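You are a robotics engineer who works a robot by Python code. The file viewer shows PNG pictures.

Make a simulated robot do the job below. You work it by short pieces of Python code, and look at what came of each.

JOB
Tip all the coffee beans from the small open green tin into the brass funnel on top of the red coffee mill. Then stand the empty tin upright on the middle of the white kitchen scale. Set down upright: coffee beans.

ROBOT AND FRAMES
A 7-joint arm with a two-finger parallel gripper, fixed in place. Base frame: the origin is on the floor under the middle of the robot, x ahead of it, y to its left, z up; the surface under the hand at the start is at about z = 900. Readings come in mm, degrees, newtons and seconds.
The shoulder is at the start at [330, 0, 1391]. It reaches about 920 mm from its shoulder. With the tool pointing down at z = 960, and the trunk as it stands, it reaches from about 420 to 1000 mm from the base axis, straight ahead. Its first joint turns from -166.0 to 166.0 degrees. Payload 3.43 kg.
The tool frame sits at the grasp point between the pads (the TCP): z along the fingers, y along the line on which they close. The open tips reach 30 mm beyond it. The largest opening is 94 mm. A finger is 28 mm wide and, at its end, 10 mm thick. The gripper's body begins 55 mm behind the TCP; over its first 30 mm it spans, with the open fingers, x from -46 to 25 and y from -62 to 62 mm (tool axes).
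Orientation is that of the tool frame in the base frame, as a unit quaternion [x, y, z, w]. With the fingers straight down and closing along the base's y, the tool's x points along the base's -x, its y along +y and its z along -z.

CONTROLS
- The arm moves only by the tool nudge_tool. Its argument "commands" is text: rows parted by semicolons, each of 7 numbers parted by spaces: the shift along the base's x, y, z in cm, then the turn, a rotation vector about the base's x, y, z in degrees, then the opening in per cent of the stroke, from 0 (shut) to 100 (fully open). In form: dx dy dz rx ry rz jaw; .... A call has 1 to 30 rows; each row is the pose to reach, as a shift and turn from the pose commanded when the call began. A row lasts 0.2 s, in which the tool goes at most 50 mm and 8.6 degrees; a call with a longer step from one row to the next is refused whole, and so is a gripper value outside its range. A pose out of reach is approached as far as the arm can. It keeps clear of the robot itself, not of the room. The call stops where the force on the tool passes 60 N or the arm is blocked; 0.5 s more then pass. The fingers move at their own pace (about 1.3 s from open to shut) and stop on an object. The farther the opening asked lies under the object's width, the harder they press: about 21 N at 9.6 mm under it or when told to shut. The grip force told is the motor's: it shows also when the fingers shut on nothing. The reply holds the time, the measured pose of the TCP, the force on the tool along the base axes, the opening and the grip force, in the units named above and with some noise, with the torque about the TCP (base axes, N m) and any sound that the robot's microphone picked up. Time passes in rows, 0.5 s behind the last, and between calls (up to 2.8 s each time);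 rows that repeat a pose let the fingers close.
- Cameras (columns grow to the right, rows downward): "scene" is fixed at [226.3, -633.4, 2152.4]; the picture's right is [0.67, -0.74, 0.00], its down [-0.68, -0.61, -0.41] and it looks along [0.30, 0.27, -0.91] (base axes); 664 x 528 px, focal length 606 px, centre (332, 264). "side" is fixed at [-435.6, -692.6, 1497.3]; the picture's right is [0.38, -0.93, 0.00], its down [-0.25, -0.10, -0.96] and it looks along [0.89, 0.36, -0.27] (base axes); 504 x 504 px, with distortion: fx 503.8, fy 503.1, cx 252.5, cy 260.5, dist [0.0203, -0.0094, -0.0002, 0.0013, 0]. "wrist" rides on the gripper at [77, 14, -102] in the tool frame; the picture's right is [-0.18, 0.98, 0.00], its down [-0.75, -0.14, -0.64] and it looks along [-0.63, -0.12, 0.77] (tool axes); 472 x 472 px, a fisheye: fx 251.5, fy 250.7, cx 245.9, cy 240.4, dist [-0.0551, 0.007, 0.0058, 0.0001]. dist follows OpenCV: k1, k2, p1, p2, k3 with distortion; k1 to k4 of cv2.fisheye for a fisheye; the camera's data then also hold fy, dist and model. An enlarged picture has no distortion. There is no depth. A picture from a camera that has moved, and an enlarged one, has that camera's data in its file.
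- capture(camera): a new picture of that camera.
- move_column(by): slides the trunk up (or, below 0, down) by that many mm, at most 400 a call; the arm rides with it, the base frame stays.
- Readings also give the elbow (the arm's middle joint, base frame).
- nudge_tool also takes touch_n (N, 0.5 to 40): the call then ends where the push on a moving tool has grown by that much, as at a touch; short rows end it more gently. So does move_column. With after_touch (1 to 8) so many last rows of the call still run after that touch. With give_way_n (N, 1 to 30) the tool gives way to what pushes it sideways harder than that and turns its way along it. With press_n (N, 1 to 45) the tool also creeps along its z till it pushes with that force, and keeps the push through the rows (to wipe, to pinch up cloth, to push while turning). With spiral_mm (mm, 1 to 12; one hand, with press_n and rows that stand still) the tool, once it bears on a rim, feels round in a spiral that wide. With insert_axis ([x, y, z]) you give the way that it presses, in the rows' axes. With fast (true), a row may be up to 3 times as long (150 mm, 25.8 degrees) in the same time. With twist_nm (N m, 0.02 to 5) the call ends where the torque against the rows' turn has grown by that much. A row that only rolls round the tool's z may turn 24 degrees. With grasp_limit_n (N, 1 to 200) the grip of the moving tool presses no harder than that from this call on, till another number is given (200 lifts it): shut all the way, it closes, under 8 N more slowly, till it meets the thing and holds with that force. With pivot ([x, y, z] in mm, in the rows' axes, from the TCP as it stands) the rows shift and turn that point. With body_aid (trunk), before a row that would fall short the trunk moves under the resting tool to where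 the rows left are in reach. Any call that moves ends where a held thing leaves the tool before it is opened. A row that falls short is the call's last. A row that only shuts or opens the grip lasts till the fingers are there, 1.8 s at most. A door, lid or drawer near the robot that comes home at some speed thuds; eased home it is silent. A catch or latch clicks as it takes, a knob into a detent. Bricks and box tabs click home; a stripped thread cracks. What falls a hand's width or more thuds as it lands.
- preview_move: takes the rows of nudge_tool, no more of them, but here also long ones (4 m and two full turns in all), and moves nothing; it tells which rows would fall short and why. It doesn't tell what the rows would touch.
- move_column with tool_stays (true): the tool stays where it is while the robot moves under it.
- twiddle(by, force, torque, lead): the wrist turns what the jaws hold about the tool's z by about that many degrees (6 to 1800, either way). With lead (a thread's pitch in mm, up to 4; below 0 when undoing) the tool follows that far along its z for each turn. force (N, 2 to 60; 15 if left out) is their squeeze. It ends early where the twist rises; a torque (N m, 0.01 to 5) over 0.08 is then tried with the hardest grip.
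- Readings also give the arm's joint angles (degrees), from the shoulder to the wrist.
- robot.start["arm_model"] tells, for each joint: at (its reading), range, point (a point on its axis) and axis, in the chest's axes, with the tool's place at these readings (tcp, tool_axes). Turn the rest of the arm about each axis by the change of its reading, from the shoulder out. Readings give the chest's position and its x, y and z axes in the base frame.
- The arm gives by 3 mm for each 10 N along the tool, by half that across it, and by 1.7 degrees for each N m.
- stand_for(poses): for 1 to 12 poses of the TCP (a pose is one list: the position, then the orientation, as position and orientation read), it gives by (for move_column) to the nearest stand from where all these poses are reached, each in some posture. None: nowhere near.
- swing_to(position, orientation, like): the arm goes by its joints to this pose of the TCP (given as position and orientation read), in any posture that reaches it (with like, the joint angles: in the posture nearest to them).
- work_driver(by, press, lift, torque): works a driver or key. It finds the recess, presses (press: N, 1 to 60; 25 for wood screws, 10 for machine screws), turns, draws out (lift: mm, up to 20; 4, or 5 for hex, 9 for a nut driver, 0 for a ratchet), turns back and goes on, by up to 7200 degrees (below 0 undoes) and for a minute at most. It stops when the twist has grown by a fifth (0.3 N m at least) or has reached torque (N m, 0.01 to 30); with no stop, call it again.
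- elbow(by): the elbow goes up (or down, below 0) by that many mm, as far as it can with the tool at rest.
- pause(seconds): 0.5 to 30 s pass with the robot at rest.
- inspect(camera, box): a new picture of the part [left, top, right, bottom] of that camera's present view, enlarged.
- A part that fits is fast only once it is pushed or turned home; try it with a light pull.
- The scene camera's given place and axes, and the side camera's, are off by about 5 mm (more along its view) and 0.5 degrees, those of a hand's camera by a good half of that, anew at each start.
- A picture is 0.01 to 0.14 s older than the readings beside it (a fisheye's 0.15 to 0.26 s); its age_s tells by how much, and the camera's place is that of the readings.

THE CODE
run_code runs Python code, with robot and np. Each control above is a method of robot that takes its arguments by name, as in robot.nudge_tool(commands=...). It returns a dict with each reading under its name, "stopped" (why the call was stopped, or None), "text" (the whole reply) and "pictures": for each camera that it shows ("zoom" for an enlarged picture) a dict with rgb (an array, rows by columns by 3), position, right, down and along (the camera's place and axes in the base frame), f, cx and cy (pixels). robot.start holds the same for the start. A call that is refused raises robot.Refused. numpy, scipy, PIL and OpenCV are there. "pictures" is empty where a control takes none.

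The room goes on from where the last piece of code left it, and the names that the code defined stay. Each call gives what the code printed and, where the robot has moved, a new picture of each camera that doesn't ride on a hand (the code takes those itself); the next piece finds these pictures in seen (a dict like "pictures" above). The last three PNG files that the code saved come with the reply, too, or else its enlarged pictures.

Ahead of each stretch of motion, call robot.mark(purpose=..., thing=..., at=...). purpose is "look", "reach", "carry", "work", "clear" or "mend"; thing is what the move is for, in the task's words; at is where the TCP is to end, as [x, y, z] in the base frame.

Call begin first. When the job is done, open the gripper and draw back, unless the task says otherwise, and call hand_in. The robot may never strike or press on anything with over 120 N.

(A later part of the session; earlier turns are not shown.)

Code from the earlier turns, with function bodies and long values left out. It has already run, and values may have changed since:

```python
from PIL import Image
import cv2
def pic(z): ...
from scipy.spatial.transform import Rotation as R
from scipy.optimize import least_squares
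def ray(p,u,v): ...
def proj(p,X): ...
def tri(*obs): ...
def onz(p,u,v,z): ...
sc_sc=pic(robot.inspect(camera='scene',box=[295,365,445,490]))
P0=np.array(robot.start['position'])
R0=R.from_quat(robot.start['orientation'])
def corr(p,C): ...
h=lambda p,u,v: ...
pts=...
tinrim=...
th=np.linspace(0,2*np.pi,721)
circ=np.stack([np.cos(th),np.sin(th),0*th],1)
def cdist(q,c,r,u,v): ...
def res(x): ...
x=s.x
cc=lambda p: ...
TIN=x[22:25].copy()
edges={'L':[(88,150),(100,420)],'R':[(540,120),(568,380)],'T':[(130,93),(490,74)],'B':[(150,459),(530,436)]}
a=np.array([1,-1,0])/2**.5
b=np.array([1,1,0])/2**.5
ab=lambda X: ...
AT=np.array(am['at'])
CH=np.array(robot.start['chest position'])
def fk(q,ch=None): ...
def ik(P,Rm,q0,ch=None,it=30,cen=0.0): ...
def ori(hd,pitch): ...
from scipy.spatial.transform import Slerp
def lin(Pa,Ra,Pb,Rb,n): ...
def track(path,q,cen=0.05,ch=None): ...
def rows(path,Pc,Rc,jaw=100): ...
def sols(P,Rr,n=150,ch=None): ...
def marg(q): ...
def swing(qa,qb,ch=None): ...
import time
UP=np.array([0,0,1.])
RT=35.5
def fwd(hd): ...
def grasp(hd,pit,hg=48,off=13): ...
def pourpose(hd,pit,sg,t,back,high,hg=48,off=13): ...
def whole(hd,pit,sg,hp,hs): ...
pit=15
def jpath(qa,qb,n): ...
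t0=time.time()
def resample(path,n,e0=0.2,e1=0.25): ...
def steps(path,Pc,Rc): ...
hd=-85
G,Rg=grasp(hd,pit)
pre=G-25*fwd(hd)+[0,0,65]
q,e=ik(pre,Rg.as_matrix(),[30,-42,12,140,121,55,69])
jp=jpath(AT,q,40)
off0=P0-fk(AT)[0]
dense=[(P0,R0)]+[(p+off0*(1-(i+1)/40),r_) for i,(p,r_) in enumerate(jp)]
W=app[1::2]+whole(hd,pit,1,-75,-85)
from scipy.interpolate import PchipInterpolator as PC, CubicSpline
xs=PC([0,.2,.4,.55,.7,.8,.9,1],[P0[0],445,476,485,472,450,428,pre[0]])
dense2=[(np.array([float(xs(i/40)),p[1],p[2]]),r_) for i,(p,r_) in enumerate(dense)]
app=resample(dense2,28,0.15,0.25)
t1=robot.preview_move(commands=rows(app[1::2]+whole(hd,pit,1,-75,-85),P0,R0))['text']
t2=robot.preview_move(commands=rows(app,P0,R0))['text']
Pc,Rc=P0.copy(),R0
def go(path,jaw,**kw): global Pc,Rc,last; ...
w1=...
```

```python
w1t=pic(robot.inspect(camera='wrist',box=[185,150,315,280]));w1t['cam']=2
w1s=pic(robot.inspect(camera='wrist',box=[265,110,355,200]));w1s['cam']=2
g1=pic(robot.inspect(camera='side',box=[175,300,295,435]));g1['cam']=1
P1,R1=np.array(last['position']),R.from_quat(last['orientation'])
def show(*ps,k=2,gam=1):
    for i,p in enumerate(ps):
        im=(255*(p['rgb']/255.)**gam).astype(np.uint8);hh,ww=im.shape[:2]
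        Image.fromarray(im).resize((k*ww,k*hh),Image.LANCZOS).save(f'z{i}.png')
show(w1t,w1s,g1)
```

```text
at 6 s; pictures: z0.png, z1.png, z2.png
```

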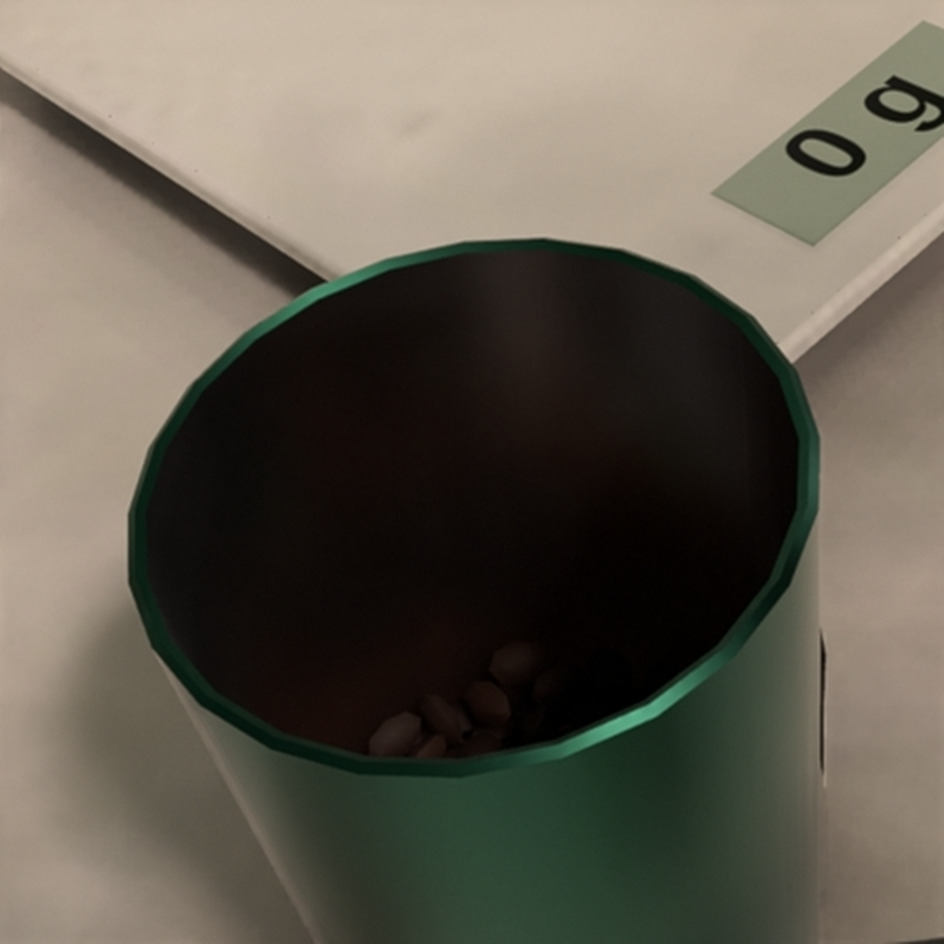

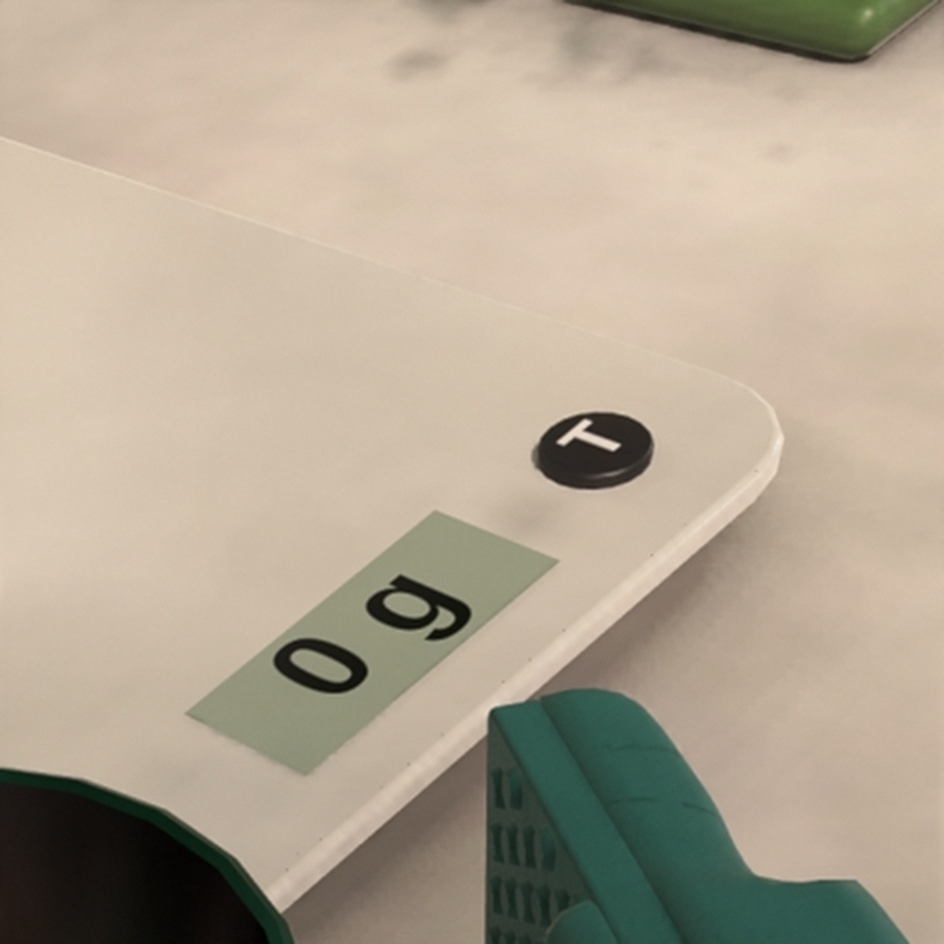

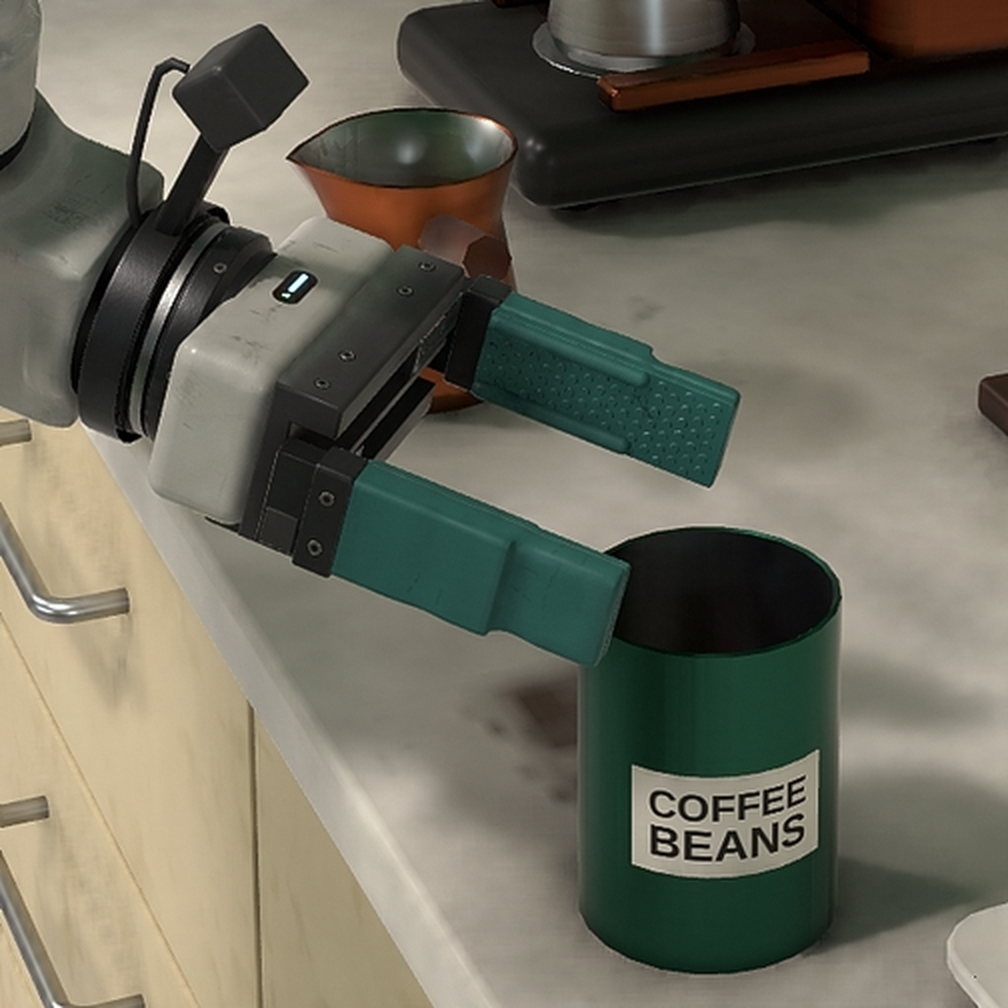

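```python
tinrim+=[h(w1t,u,v) for u,v in [(128,550),(820,470),(505,239),(415,776),(218,359),(725,295),(763,622),(165,672)]]
for n,uv in {'A':(304,776),'B':(186,714),'C':(436,510),'D':(560,560),'T':(596,444)}.items():pts[n].append(h(w1s,*uv))
pts['b2'].append(h(w1,219,436));pts['b1'].append(h(w1,108,537));pts['b3'].append(h(w1,182,359))
scr1=[h(g1,322,384),h(g1,347,355.5),h(g1,405,291),h(g1,427,266.5)]
def res2(x):
    C=x[:18].reshape(3,6);r=list(res(x));sx,sz,y1,y2=x[18:22]
    for y,(p,u,v) in zip([y1,y2,-y2,-y1],scr1):r+=list((proj(corr(p,C),P1+R1.apply([sx,y,sz]))[0]-[u,v])/1.5)
    return np.array(r)
s=least_squares(res2,x,loss='soft_l1');x=s.x;C=x[:18].reshape(3,6)
sd=np.sqrt(np.diag(np.linalg.inv(s.jac.T@s.jac)))
print(C);print('tin',x[22:26],x[30],sd[22:26]);print('fun',x[26:30],sd[26:30]);print(np.abs(s.fun).max(),s.fun.std())
XS=x[31:].reshape(-1,3);print(XS)
TIN=x[22:25].copy();FUN=x[26:29].copy();RT=x[25];ZC=x[30];HT=TIN[2]-ZC;ZS=XS[3,2];RF=x[29]
E={k:[onz(cc(sc_sc),u,v,ZS) for u,v in e] for k,e in edges.items()}
ua=[np.mean([p@a for p in E[k]]) for k in 'LR'];ub=[np.mean([p@b for p in E[k]]) for k in 'TB']
SC=np.mean(ua)*a+np.mean(ub)*b+[0,0,ZS];print('scale',SC,'HT',HT)
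G,Rg=grasp(hd,pit,46,14);print(G)
print(robot.preview_move(commands=rows(whole(hd,pit,1,-75,-85),Pc,Rc))['text'])
print(robot.preview_move(commands=rows(whole(hd,pit,1,-85,-85),Pc,Rc))['text'])
print(robot.preview_move(commands=rows(whole(hd,pit,1,-65,-85),Pc,Rc))['text'])
o,d=ray(cc(w1t),515/2,643/2);ts=np.linspace(50,400,3501);X=o+ts[:,None]*d;rr=np.linalg.norm(X[:,:2]-TIN[:2],axis=1);print('beans',X[np.where(rr<33.5)[0][-1]])
```

```text
[[  7.6   0.6 -10.7  -0.    0.1   0.2]
 [  0.3  -4.6  -2.8  -0.1  -0.4   0.1]
 [  1.7  -1.8  -1.4   0.2  -0.3  -0.1]]
tin [ 420.1 -360.2  993.6   35.9] 898.1962103463637 [0.3 0.5 0.7 0.1]
fun [ 751.  -466.5 1230.2   57.8] [1.1 0.7 0.9 0.2]
2.1179037447824793 0.6361589320761789
[[ 733.5 -363.6  917.4]
 [ 645.9 -451.4  917.4]
 [ 761.3 -567.7  917.4]
 [ 375.5 -474.1  916.7]
 [ 392.  -490.8  916.7]
 [ 349.6 -533.2  916.6]
 [ 332.9 -516.7  916.6]
 [ 323.4 -542.7  918.2]
 [ 706.3 -510.8 1096.5]]
scale [ 423.2 -564.9  916.7] HT 95.44645580011456
[ 418.9 -346.7  947.8]
every row is in reach
every row is in reach
would fall short: row 5, 6, 7, 8, 9 (row 5: joint 5 at its end (1 is at the shoulder); short by 25.0 mm and 46.0 degrees; another posture of the arm reaches the last pose; with body_aid the robot looks for a place from which the rows are in reach)
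beans [ 426.3 -393.1  918.2]
at 6 s; pictures: scene, side
```

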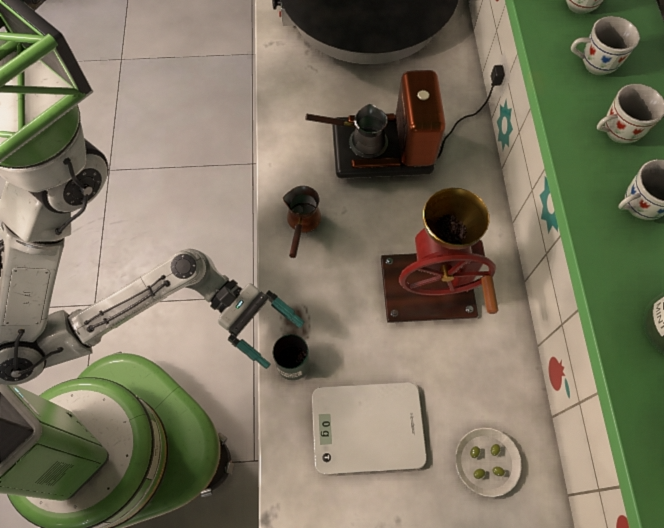

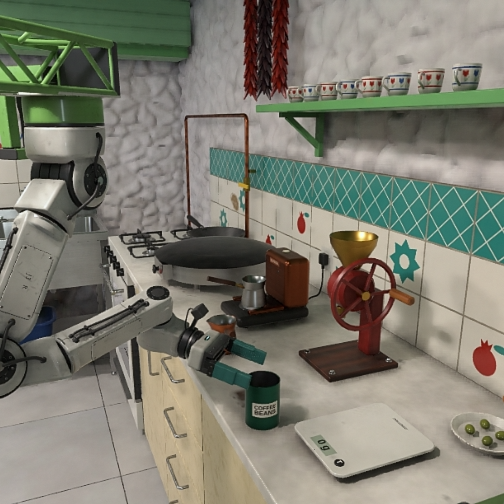

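```python
def bez(cp,Ra,Rb,n=60):
    from math import comb
    cp=np.array(cp,float);k=len(cp)-1;sl=Slerp([0,1],R.concatenate([Ra,Rb]))
    return [(sum(comb(k,i)*t**i*(1-t)**(k-i)*cp[i] for i in range(k+1)),sl(t)) for t in np.linspace(0,1,n+1)]
G=G+[-0.4,-0.2,0]
pth=resample(bez([Pc,(Pc+G)/2+[0,4,0],G],Rc,Rg),7,0.3,0.5)
pth=[(p,r_,100) for p,r_ in pth]+[(G,Rg,0)]
robot.mark(purpose='reach',thing='small open green tin',at=[float(v) for v in G])
r=go(pth,0)
P2,R2=np.array(last['position']),R.from_quat(last['orientation'])
w2=pic(robot.capture(camera='wrist'));w2['cam']=2
g2=pic(robot.inspect(camera='side',box=[175,320,295,440]));g2['cam']=1
w2t=pic(robot.inspect(camera='wrist',box=[150,60,340,230]));w2t['cam']=2
show(w2,g2,w2t)
```

```text
time_s: 9.1
position: [418.1, -346.6, 948.2]
orientation: [0.582, -0.538, 0.449, 0.412]
wrist_force: [-0.7, 0.0, 1.6]
wrist_torque: [0.0, -0.03, -0.01]
gripper_width: 70.8
grasp_force: 21.1
joint angles: [-2.4, -44.0, 32.1, 128.5, 128.0, 63.8, 83.5]
elbow: [96.3, -30.0, 1101.8]
joints allow a turn about the tool's z of: [150.0, -290.0]
trunk travel left (down, up): [-586.0, 24.0]
chest position: [330.6, 1.6, 1391.2]
chest axes: [[1.0, 0.0, 0.0], [0.0, 1.0, 0.0], [0.0, 0.0, 1.0]]
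at 9 s; pictures: scene, side, z0.png, z1.png, z2.png
```

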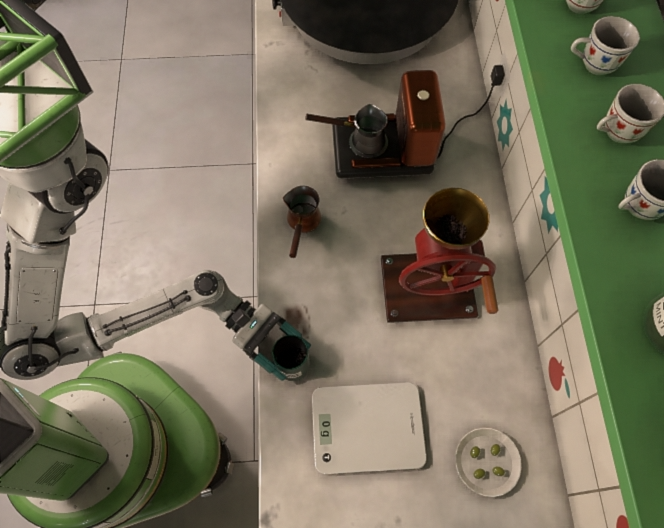

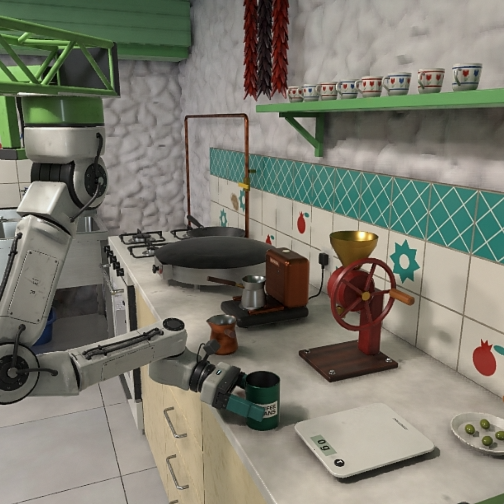

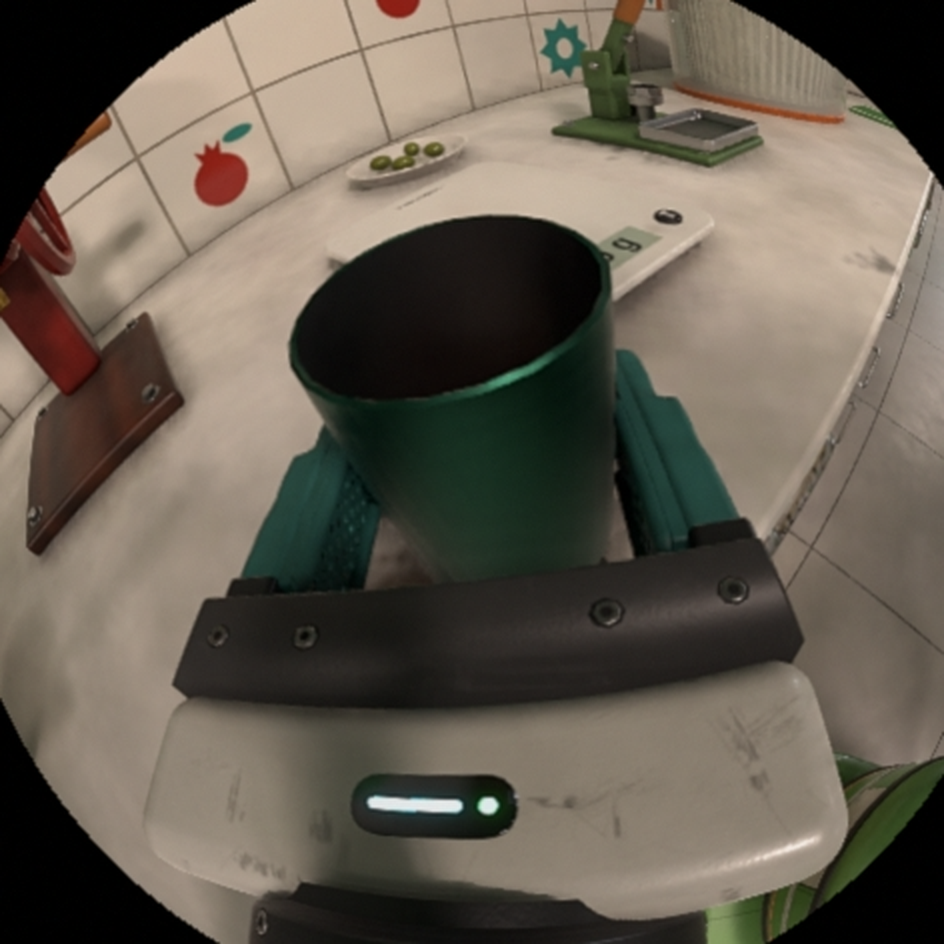

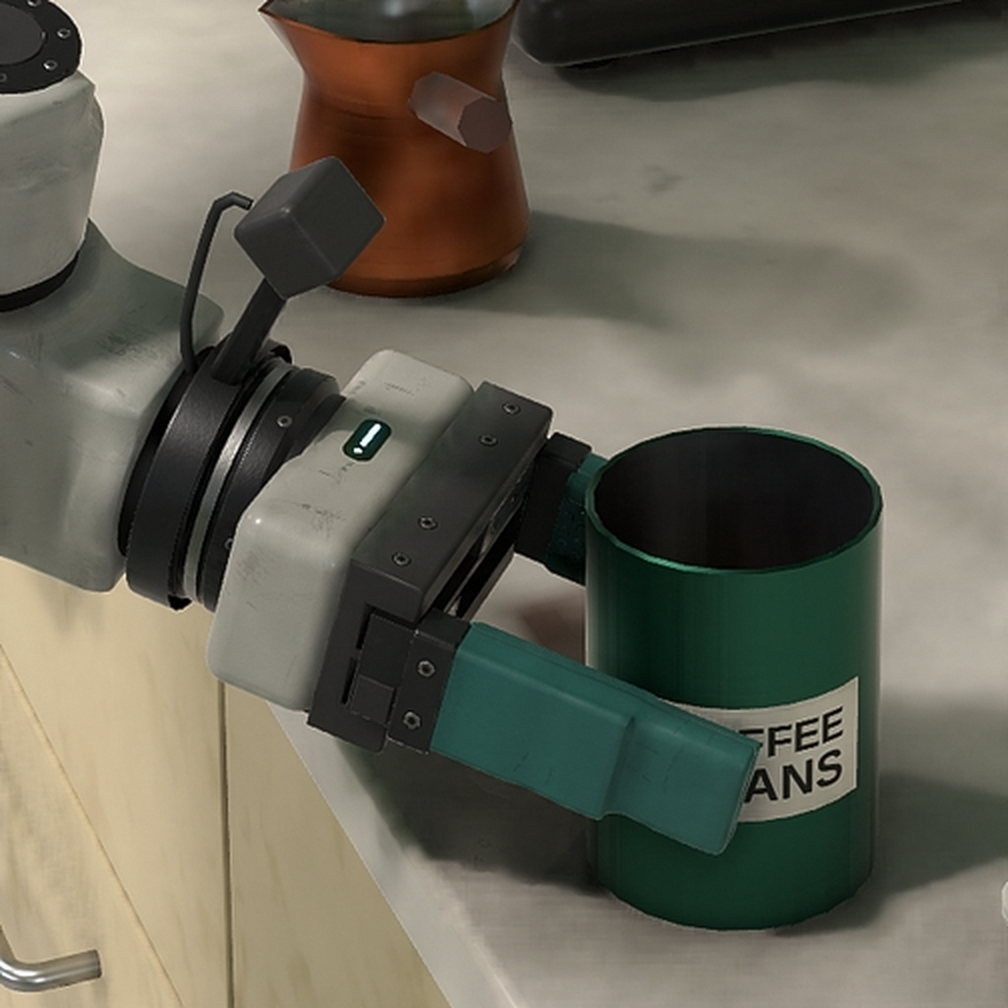

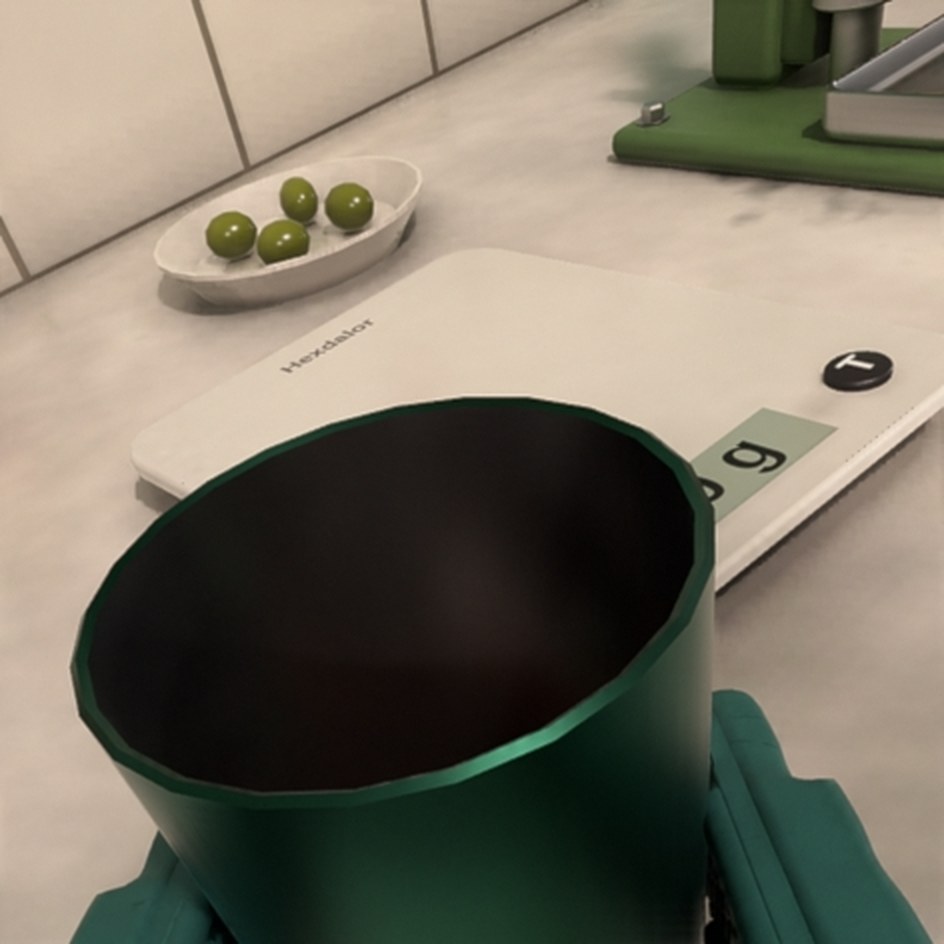

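```python
def rimfit(p,uvs,c0,n0):
    q=cc(p);e1=np.cross(n0,[0,1,0.]);e1/=np.linalg.norm(e1);e2=np.cross(n0,e1)
    def f(y):
        n=n0+y[3]*e1+y[4]*e2;n=n/np.linalg.norm(n);r=[]
        for u,v in uvs:
            o,d=ray(q,u/2,v/2);X=o+d*((y[:3]-o)@n)/(d@n);r.append(np.linalg.norm(X-y[:3])-RT)
        return np.r_[r,y[3:]*2]
    s_=least_squares(f,np.r_[c0,0,0]);return s_.x[:3],np.degrees(s_.x[3:]),s_.fun
print(rimfit(w2t,[(70,668),(716,530),(490,397),(295,810),(160,515),(640,428),(550,743),(118,766),(320,427),(690,635)],TIN,UP),TIN)
RIMt=R2.inv().apply(TIN-P2);AXt=R2.inv().apply(UP);print(RIMt,AXt*100)
RIMt[1]=0;AXt[1]=0;AXt/=np.linalg.norm(AXt);Yt=np.array([0,1.,0]);Ft=np.cross(AXt,Yt)
LIPt=RIMt+RT*Yt;CENt=RIMt-AXt*HT/2;BOTt=RIMt-AXt*HT
def box(xr,yr,zr,st=4):
    g_=[np.linspace(*r_,max(2,int(abs(r_[1]-r_[0])/st)+1)) for r_ in (xr,yr,zr)]
    M=np.stack(np.meshgrid(*g_,indexing='ij'),-1);m=np.zeros(M.shape[:3],bool);m[[0,-1]]=1;m[:,[0,-1]]=1;m[:,:,[0,-1]]=1
    return M[m]
parts={'tin':np.array([RIMt-AXt*l+RT*(np.cos(t)*Yt+np.sin(t)*Ft) for l in np.linspace(0,HT,20) for t in th[::12]]+[BOTt+r_*(np.cos(t)*Yt+np.sin(t)*Ft) for r_ in (8,16,24,30) for t in th[::24]]),
'fing':np.r_[box((-14,14),(35,46),(0,30)),box((-16,16),(35,52),(-70,3))],
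'body':np.r_[box((-25,25),(-51,51),(-105,-55)),box((-46,-25),(-30,30),(-105,-60)),box((-50,50),(-50,50),(-240,-115),8)],
'cam':box((60,100),(-5,35),(-128,-85))}
def fdist(X):
    r_=np.linalg.norm(X[:,:2]-FUN[:2],axis=1);z=X[:,2]-FUN[2];Q=np.stack([r_,z],1);best=1e9
    for A_,B_ in [((RF,0),(RF,-15)),((RF,-15),(20,-80)),((0,-75),(75,-75)),((75,-75),(75,-330))]:
        A_,B_=np.array(A_,float),np.array(B_,float);t=np.clip((Q-A_)@(B_-A_)/((B_-A_)@(B_-A_)),0,1);best=min(best,np.linalg.norm(Q-A_-t[:,None]*(B_-A_),axis=1).min())
    W_=X-XS[-1];wr=np.hypot(W_@a,W_[:,2]);best=min(best,(np.hypot(np.maximum(wr-98,0),W_@b-8)-8).min())
    return best
def clear(P,Rr):return {k:round(fdist(P+Rr.apply(v))) for k,v in parts.items()}
hp=-83;fp=fwd(hp);dp=np.cross(fp,UP)
TH=[55,75,90,100,110,120,135]
BK=PC(TH,[24,22,21,20,18,15,11]);HI=PC(TH,[62,41,27,20,15,13,13])
def pp(t):
    Rr=R.from_rotvec(fp*np.radians(t))*ori(hp,pit)
    return FUN-dp*float(BK(t))+UP*float(HI(t))-2*fp-Rr.apply(LIPt),Rr
for t in range(55,136,10):print(t,pp(t)[0],clear(*pp(t)))
sm=lambda u:(lambda v:v*v*(3-2*v))(np.clip(u,0,1))
c0=Pc+Rc.apply(CENt);c1=pp(55)[0]+pp(55)[1].apply(CENt);print(c0,c1)
B=bez([c0,c0+[0,-10,110],[510,-500,1270],[640,-475,1345],c1+[-70,-6,30],c1],Rc,Rc,100)
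carry=[]
for i,(c_,_) in enumerate(B):
    u=i/100;tl=55*np.clip((u-.55)/.45,0,1)**1.8;Rr=R.from_rotvec(fp*np.radians(tl))*ori(hd+(hp-hd)*sm(u),pit);carry.append((c_-Rr.apply(CENt),Rr))
car=resample(carry,28,0.2,0.25);print(steps(car,Pc,Rc))
for P,Rr in car:print(P,round(np.degrees(np.arccos(Rr.apply(AXt)[2]))),clear(P,Rr),round(np.linalg.norm(P-Rr.apply([0,0,205])-CH)))
print(robot.preview_move(commands=rows(car[1::2]+[pp(t) for t in range(65,136,10)],Pc,Rc,0))['text'])
```

```text
(array([ 420.7, -361.2,  996.7]), array([ 0.4, -0.3]), array([-0.1, -0.2,  0.1, -0.1, -0.1, -0.1, -0.3,  0.3,  0.1,  0.5,  0. , -0. ])) [ 420.1 -360.2  993.6]
[47.4 -1.1  1.6] [ 96.6  -0.4 -25.7]
55 [ 830.3 -440.8 1295.6] {'tin': 31, 'fing': 17, 'body': 39, 'cam': 86}
65 [ 827.7 -441.1 1294.8] {'tin': 32, 'fing': 16, 'body': 34, 'cam': 71}
75 [ 823.7 -441.6 1294.2] {'tin': 30, 'fing': 15, 'body': 26, 'cam': 57}
85 [ 818.3 -442.3 1293.3] {'tin': 28, 'fing': 12, 'body': 19, 'cam': 44}
95 [ 811.3 -443.2 1293.2] {'tin': 26, 'fing': 9, 'body': 14, 'cam': 32}
105 [ 802.4 -444.3 1293.8] {'tin': 27, 'fing': 8, 'body': 12, 'cam': 26}
115 [ 791.3 -445.6 1295.6] {'tin': 30, 'fing': 9, 'body': 12, 'cam': 25}
125 [ 779.  -447.1 1298.7] {'tin': 36, 'fing': 12, 'body': 12, 'cam': 25}
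135 [ 766.6 -448.6 1300.7] {'tin': 36, 'fing': 16, 'body': 12, 'cam': 25}
[ 419.7 -360.6  945.5] [ 833.8 -454.2 1294.3]
(np.float64(38.0), np.float64(5.91))
[ 418.6 -347.3  951.2] 0 {'tin': 207, 'fing': 279, 'body': 235, 'cam': 260} 422
[ 419.  -348.7  961.3] 0 {'tin': 203, 'fing': 274, 'body': 231, 'cam': 258} 413
[ 420.7 -352.1  977.8] 0 {'tin': 196, 'fing': 267, 'body': 223, 'cam': 254} 400
[ 424.7 -358.2 1000.4] 0 {'tin': 186, 'fing': 256, 'body': 211, 'cam': 249} 383
[ 431.7 -367.1 1028.8] 0 {'tin': 174, 'fing': 242, 'body': 197, 'cam': 241} 364
[ 442.8 -378.9 1062.4] 0 {'tin': 159, 'fing': 226, 'body': 180, 'cam': 231} 344
[ 456.4 -391.1 1095.8] 0 {'tin': 144, 'fing': 210, 'body': 164, 'cam': 220} 330
[ 472.4 -403.  1128.1] 0 {'tin': 126, 'fing': 195, 'body': 150, 'cam': 210} 320
[ 490.8 -414.4 1159.4] 0 {'tin': 107, 'fing': 179, 'body': 135, 'cam': 203} 316
[ 511.6 -424.9 1189.4] 0 {'tin': 90, 'fing': 164, 'body': 122, 'cam': 199} 318
[ 535.1 -434.1 1217.8] 0 {'tin': 74, 'fing': 151, 'body': 114, 'cam': 193} 325
[ 561.4 -441.9 1244.1] 0 {'tin': 62, 'fing': 138, 'body': 110, 'cam': 181} 338
[ 590.6 -447.8 1267.6] 0 {'tin': 52, 'fing': 125, 'body': 89, 'cam': 172} 355
[ 622.6 -451.6 1287.5] 0 {'tin': 34, 'fing': 109, 'body': 75, 'cam': 168} 376
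[ 654.8 -453.1 1301.9] 3 {'tin': 23, 'fing': 86, 'body': 71, 'cam': 168} 397
[ 684.2 -452.9 1310.7] 6 {'tin': 31, 'fing': 68, 'body': 67, 'cam': 169} 416
[ 710.3 -451.7 1315.1] 11 {'tin': 30, 'fing': 58, 'body': 68, 'cam': 169} 433
[ 733.2 -450.1 1316.4] 16 {'tin': 35, 'fing': 53, 'body': 63, 'cam': 162} 447
[ 753.5 -448.3 1315.7] 22 {'tin': 39, 'fing': 53, 'body': 57, 'cam': 153} 458
[ 771.4 -446.6 1313.5] 28 {'tin': 33, 'fing': 52, 'body': 53, 'cam': 143} 469
[ 787.3 -444.9 1310.3] 34 {'tin': 24, 'fing': 46, 'body': 48, 'cam': 132} 478
[ 800.5 -443.6 1306.8] 39 {'tin': 15, 'fing': 38, 'body': 42, 'cam': 120} 486
[ 810.6 -442.6 1303.5] 44 {'tin': 18, 'fing': 29, 'body': 40, 'cam': 110} 492
[ 818.2 -441.9 1300.7] 48 {'tin': 24, 'fing': 22, 'body': 39, 'cam': 102} 496
[ 823.7 -441.4 1298.5] 51 {'tin': 28, 'fing': 18, 'body': 39, 'cam': 95} 500
[ 827.4 -441.1 1296.9] 53 {'tin': 30, 'fing': 16, 'body': 39, 'cam': 90} 502
[ 829.6 -440.9 1295.9] 55 {'tin': 31, 'fing': 16, 'body': 39, 'cam': 87} 504
[ 830.3 -440.8 1295.6] 55 {'tin': 31, 'fing': 17, 'body': 39, 'cam': 86} 504
every row is in reach
at 9 s; pictures: scene, side
```

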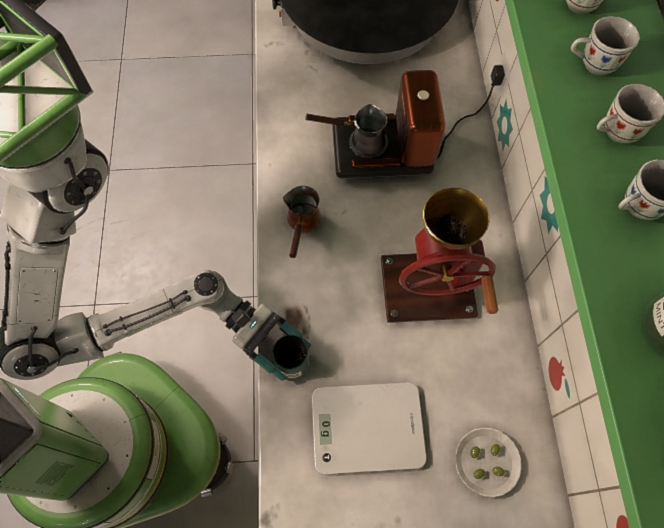

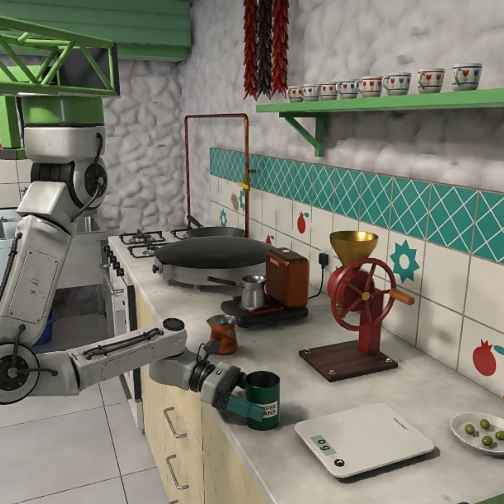

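```python
def mkcarry(c0,c1,cp,hd0,t1=55,u0=.55):
    B=bez([c0]+cp+[c1],Rc,Rc,100);out=[]
    for i,(c_,_) in enumerate(B):
        u=i/100;tl=t1*np.clip((u-u0)/(1-u0),0,1)**1.8;Rr=R.from_rotvec(fp*np.radians(tl))*ori(hd0+(hp-hd0)*sm(u),pit);out.append((c_-Rr.apply(CENt),Rr))
    return out
carry=mkcarry(c0,c1,[c0+[5,-35,95],[515,-560,1240],[635,-480,1375],c1+[-65,-6,42]],hd)
car=resample(carry,28,0.2,0.25);print(steps(car,Pc,Rc))
for P,Rr in car:print(P,round(np.degrees(np.arccos(Rr.apply(AXt)[2]))),clear(P,Rr),round(np.linalg.norm(P-Rr.apply([0,0,205])-CH)))
print(robot.preview_move(commands=rows(car[1::2]+[pp(t) for t in range(65,146,10) if t<136],Pc,Rc,0))['text'])
print(robot.preview_move(commands=rows(car,Pc,Rc,0))['text'])
uv=proj(cc(g2),TIN+RT*circ)*2;print(uv.min(0),uv.max(0),(proj(cc(g2),TIN-[0,0,HT]+RT*circ)*2).max(0))
```

```text
(np.float64(38.6), np.float64(5.96))
[ 418.7 -348.1  951. ] 0 {'tin': 207, 'fing': 278, 'body': 234, 'cam': 259} 422
[ 419.7 -352.1  960.5] 0 {'tin': 202, 'fing': 273, 'body': 228, 'cam': 256} 415
[ 422.2 -359.4  975.9] 0 {'tin': 193, 'fing': 265, 'body': 218, 'cam': 249} 405
[ 427.  -370.2  996.9] 0 {'tin': 182, 'fing': 253, 'body': 203, 'cam': 240} 392
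[ 434.9 -384.2 1023.5] 0 {'tin': 167, 'fing': 238, 'body': 185, 'cam': 229} 377
[ 446.7 -400.8 1055.4] 0 {'tin': 152, 'fing': 222, 'body': 164, 'cam': 216} 363
[ 460.7 -416.6 1087.7] 0 {'tin': 137, 'fing': 207, 'body': 146, 'cam': 202} 353
[ 476.7 -431.  1119.7] 0 {'tin': 121, 'fing': 192, 'body': 130, 'cam': 192} 346
[ 494.8 -443.6 1151.3] 0 {'tin': 104, 'fing': 177, 'body': 114, 'cam': 185} 343
[ 515.1 -454.2 1182.4] 0 {'tin': 89, 'fing': 163, 'body': 101, 'cam': 181} 344
[ 537.8 -462.5 1212.4] 0 {'tin': 75, 'fing': 151, 'body': 93, 'cam': 180} 350
[ 563.1 -468.1 1241. ] 0 {'tin': 62, 'fing': 139, 'body': 92, 'cam': 169} 359
[ 591.1 -471.  1267.3] 0 {'tin': 53, 'fing': 129, 'body': 77, 'cam': 165} 372
[ 621.9 -471.  1290.3] 0 {'tin': 36, 'fing': 114, 'body': 68, 'cam': 165} 389
[ 653.5 -468.4 1307.9] 2 {'tin': 29, 'fing': 92, 'body': 67, 'cam': 170} 406
[ 683.1 -464.4 1318.9] 6 {'tin': 39, 'fing': 77, 'body': 70, 'cam': 175} 422
[ 709.6 -459.9 1324.6] 11 {'tin': 39, 'fing': 68, 'body': 73, 'cam': 177} 437
[ 733.  -455.7 1326.1] 16 {'tin': 43, 'fing': 63, 'body': 68, 'cam': 171} 449
[ 753.7 -451.9 1324.8] 22 {'tin': 49, 'fing': 63, 'body': 63, 'cam': 162} 460
[ 771.9 -448.7 1321.5] 27 {'tin': 41, 'fing': 60, 'body': 59, 'cam': 151} 470
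[ 788.1 -446.1 1316.8] 33 {'tin': 30, 'fing': 52, 'body': 53, 'cam': 138} 479
[ 801.3 -444.2 1311.6] 39 {'tin': 20, 'fing': 43, 'body': 46, 'cam': 125} 486
[ 811.3 -442.9 1306.8] 44 {'tin': 21, 'fing': 32, 'body': 42, 'cam': 113} 492
[ 818.7 -442.  1302.8] 48 {'tin': 26, 'fing': 24, 'body': 41, 'cam': 104} 497
[ 824.  -441.4 1299.7] 51 {'tin': 29, 'fing': 19, 'body': 40, 'cam': 96} 500
[ 827.6 -441.1 1297.4] 53 {'tin': 31, 'fing': 17, 'body': 40, 'cam': 91} 502
[ 829.6 -440.9 1296. ] 55 {'tin': 31, 'fing': 17, 'body': 39, 'cam': 87} 504
[ 830.3 -440.8 1295.6] 55 {'tin': 31, 'fing': 17, 'body': 39, 'cam': 86} 504
every row is in reach
every row is in reach
[585.3 422.9] [883.  571.1] [878.5 927.1]
at 9 s; pictures: scene, side
```

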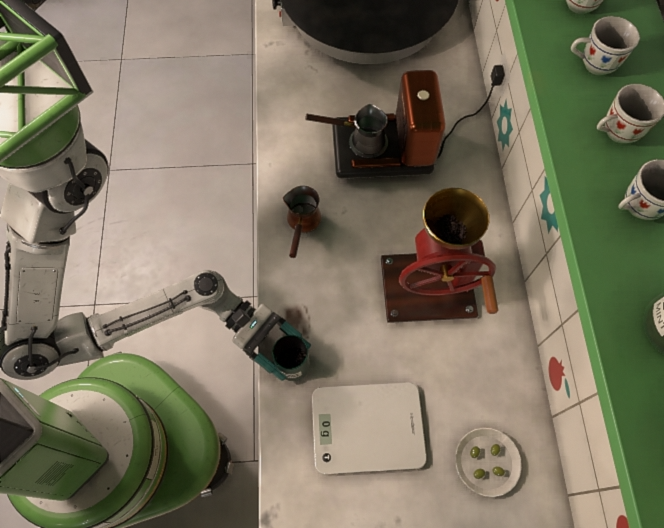

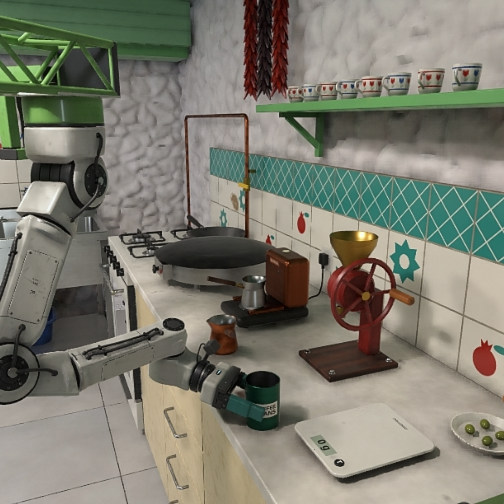

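```python
robot.mark(purpose='carry',thing='small open green tin, to the brass funnel',at=[float(v) for v in car[-1][0]])
r=go(car,0)
print(Pc,np.degrees((R.from_quat(r['orientation'])*Rc.inv()).as_rotvec()))
def look(cam,bx=None):
    p=pic(robot.inspect(camera=cam,box=bx) if bx else robot.capture(camera=cam));p['cam']={'scene':0,'side':1,'wrist':2}[cam];return p
w3=look('wrist');s3=look('scene',[400,120,540,260]);d3=look('side',[285,165,400,280])
show(w3,s3,d3,gam=0.8)
```

```text
time_s: 15.0
position: [830.0, -440.9, 1295.4]
orientation: [-0.339, 0.678, -0.647, -0.082]
wrist_force: [1.4, -0.2, -0.9]
wrist_torque: [0.03, -0.02, -0.03]
gripper_width: 70.7
grasp_force: 20.8
joint angles: [-112.2, -47.8, 134.2, 107.3, 154.2, 85.0, 100.4]
elbow: [465.3, -260.1, 1161.3]
joints allow a turn about the tool's z of: [80.0, -280.0]
trunk travel left (down, up): [-586.0, 24.0]
chest position: [330.8, 1.5, 1391.6]
chest axes: [[1.0, 0.0, -0.0002], [0.0, 1.0, 0.0001], [0.0002, -0.0001, 1.0]]
[ 830.3 -440.8 1295.6] [ 0.1 -0.2 -0.1]
at 15 s; pictures: scene, side, z0.png, z1.png, z2.png
```

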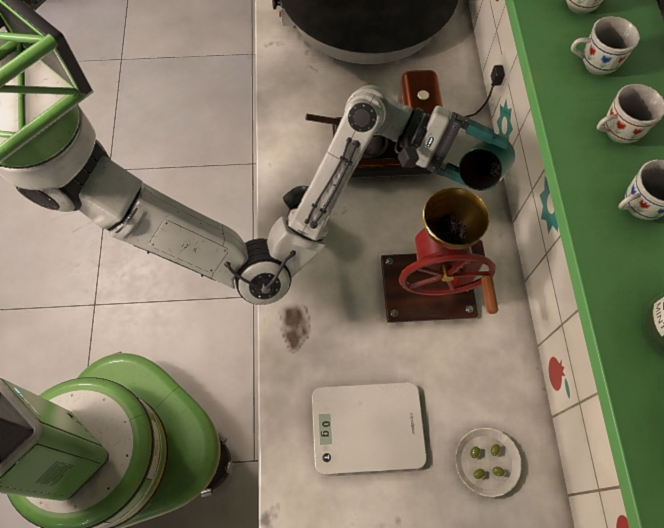

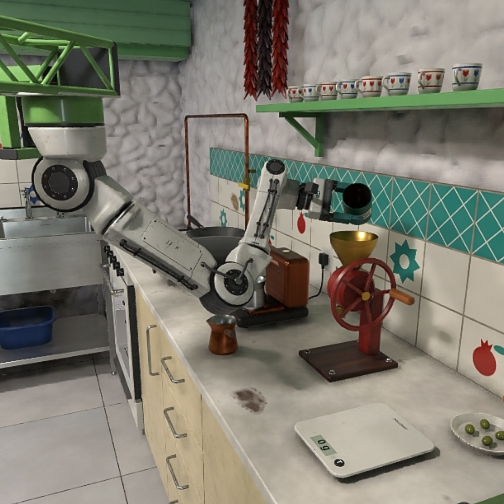

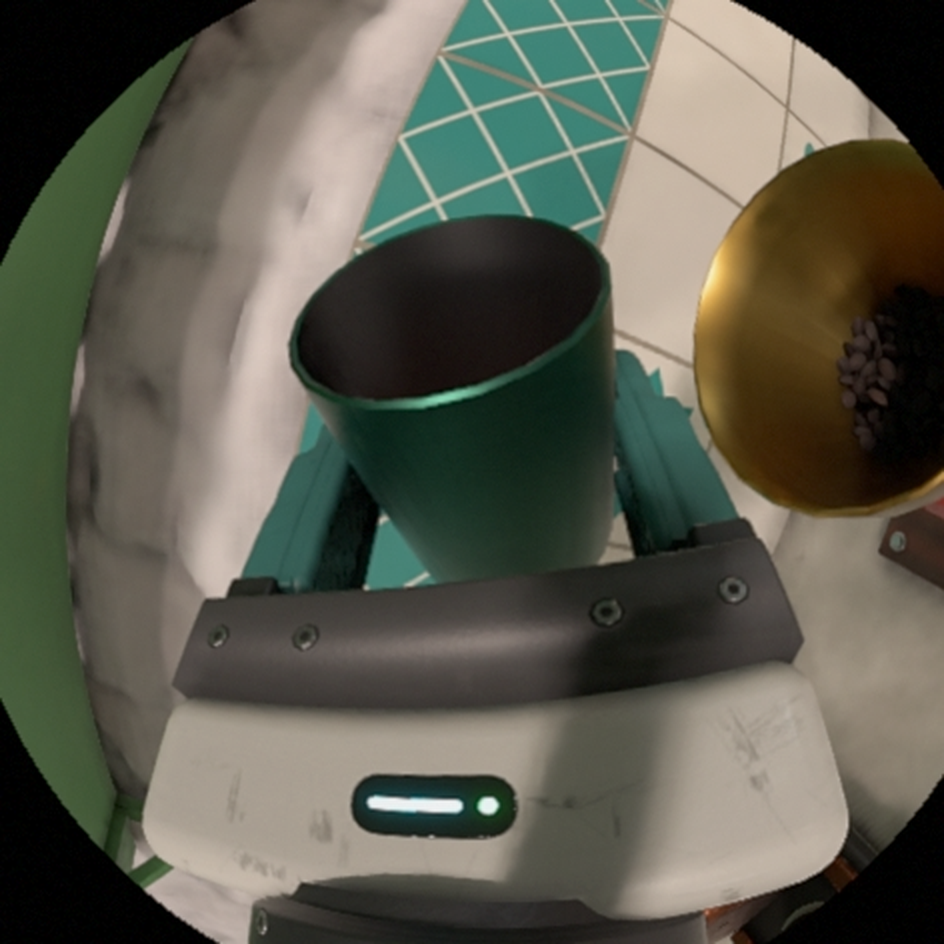

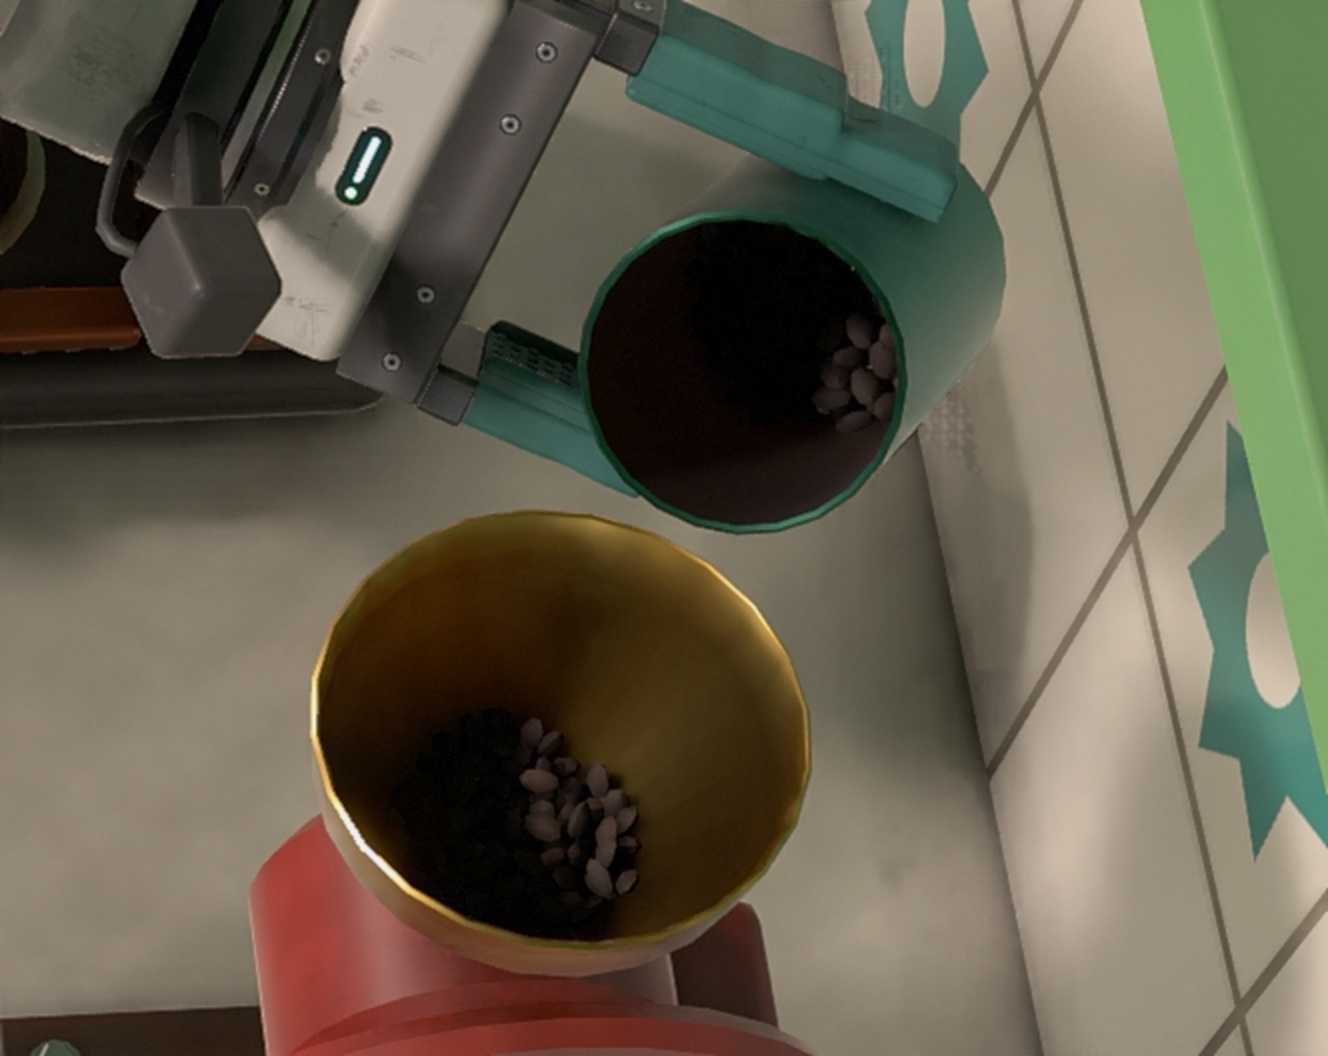

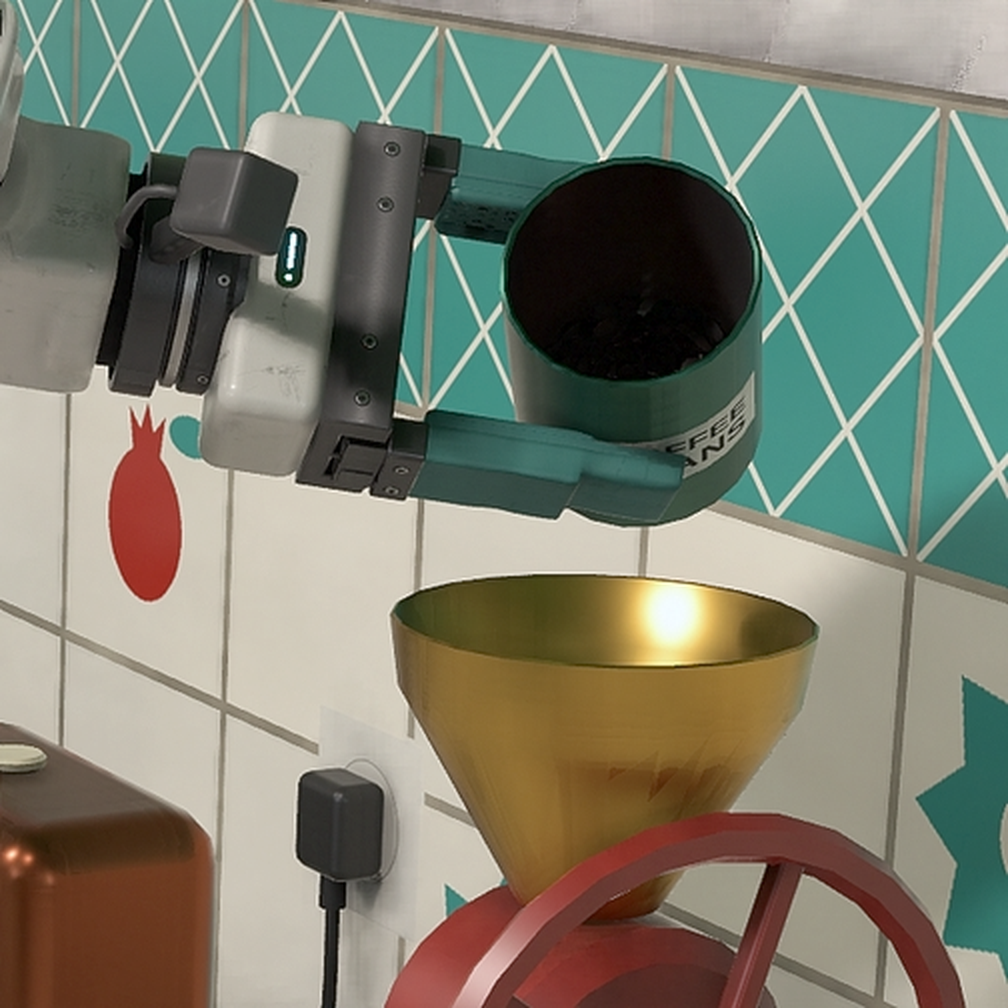

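```python
P3,R3=np.array(last['position']),R.from_quat(last['orientation'])
def overlay(ps,P,Rr,gam=0.8):
    rimw=P+Rr.apply(np.array([RIMt+RT*(np.cos(t)*Yt+np.sin(t)*Ft) for t in th[::15]]))
    for i,p in enumerate(ps):
        im=cv2.resize((255*(p['rgb']/255.)**gam).astype(np.uint8),None,fx=2,fy=2,interpolation=cv2.INTER_CUBIC)
        for X,col in [(rimw,(255,255,0)),(FUN+RF*circ[::15],(0,255,255))]:
            for u,v in proj(cc(p),X):cv2.circle(im,(int(2*u),int(2*v)),2,col,-1)
        Image.fromarray(im).save(f'z{i}.png')
overlay([w3,s3,d3],P3,R3)
print(tri((cc(s3),743/2,372/2),(cc(d3),632/2,269/2)),P3+R3.apply(RIMt))
print(robot.preview_move(commands=rows([pp(t) for t in range(60,136,5)],Pc,Rc,0))['text'])
T=track([pp(t) for t in range(60,136,5)],np.array(last['joint angles']),cen=0.0);print(T[::3])
```

```text
(array([ 796.2, -460.5, 1320.1]), [0.2, 0.2]) [ 794.6 -459.1 1321.2]
every row is in reach
[[-112.   -46.3  135.   107.8  153.6   82.6  104.3    0.   462.5 -254.2 1154.9]
 [-112.   -42.1  137.3  109.8  150.6   76.6  116.7    0.   455.1 -238.3 1135. ]
 [-112.2  -37.9  139.6  111.6  147.    70.7  129.7    0.   447.8 -220.9 1116.6]
 [-112.7  -33.9  142.2  113.5  143.1   65.5  143.3    0.   441.1 -203.2 1100.5]
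 [-113.3  -30.3  145.   115.6  139.1   61.2  157.3    0.   434.9 -186.3 1087.2]
 [-113.9  -27.6  147.   117.4  134.7   58.4  172.     1.9  430.  -172.6 1077.5]]
at 15 s; pictures: scene, side, z0.png, z1.png, z2.png
```

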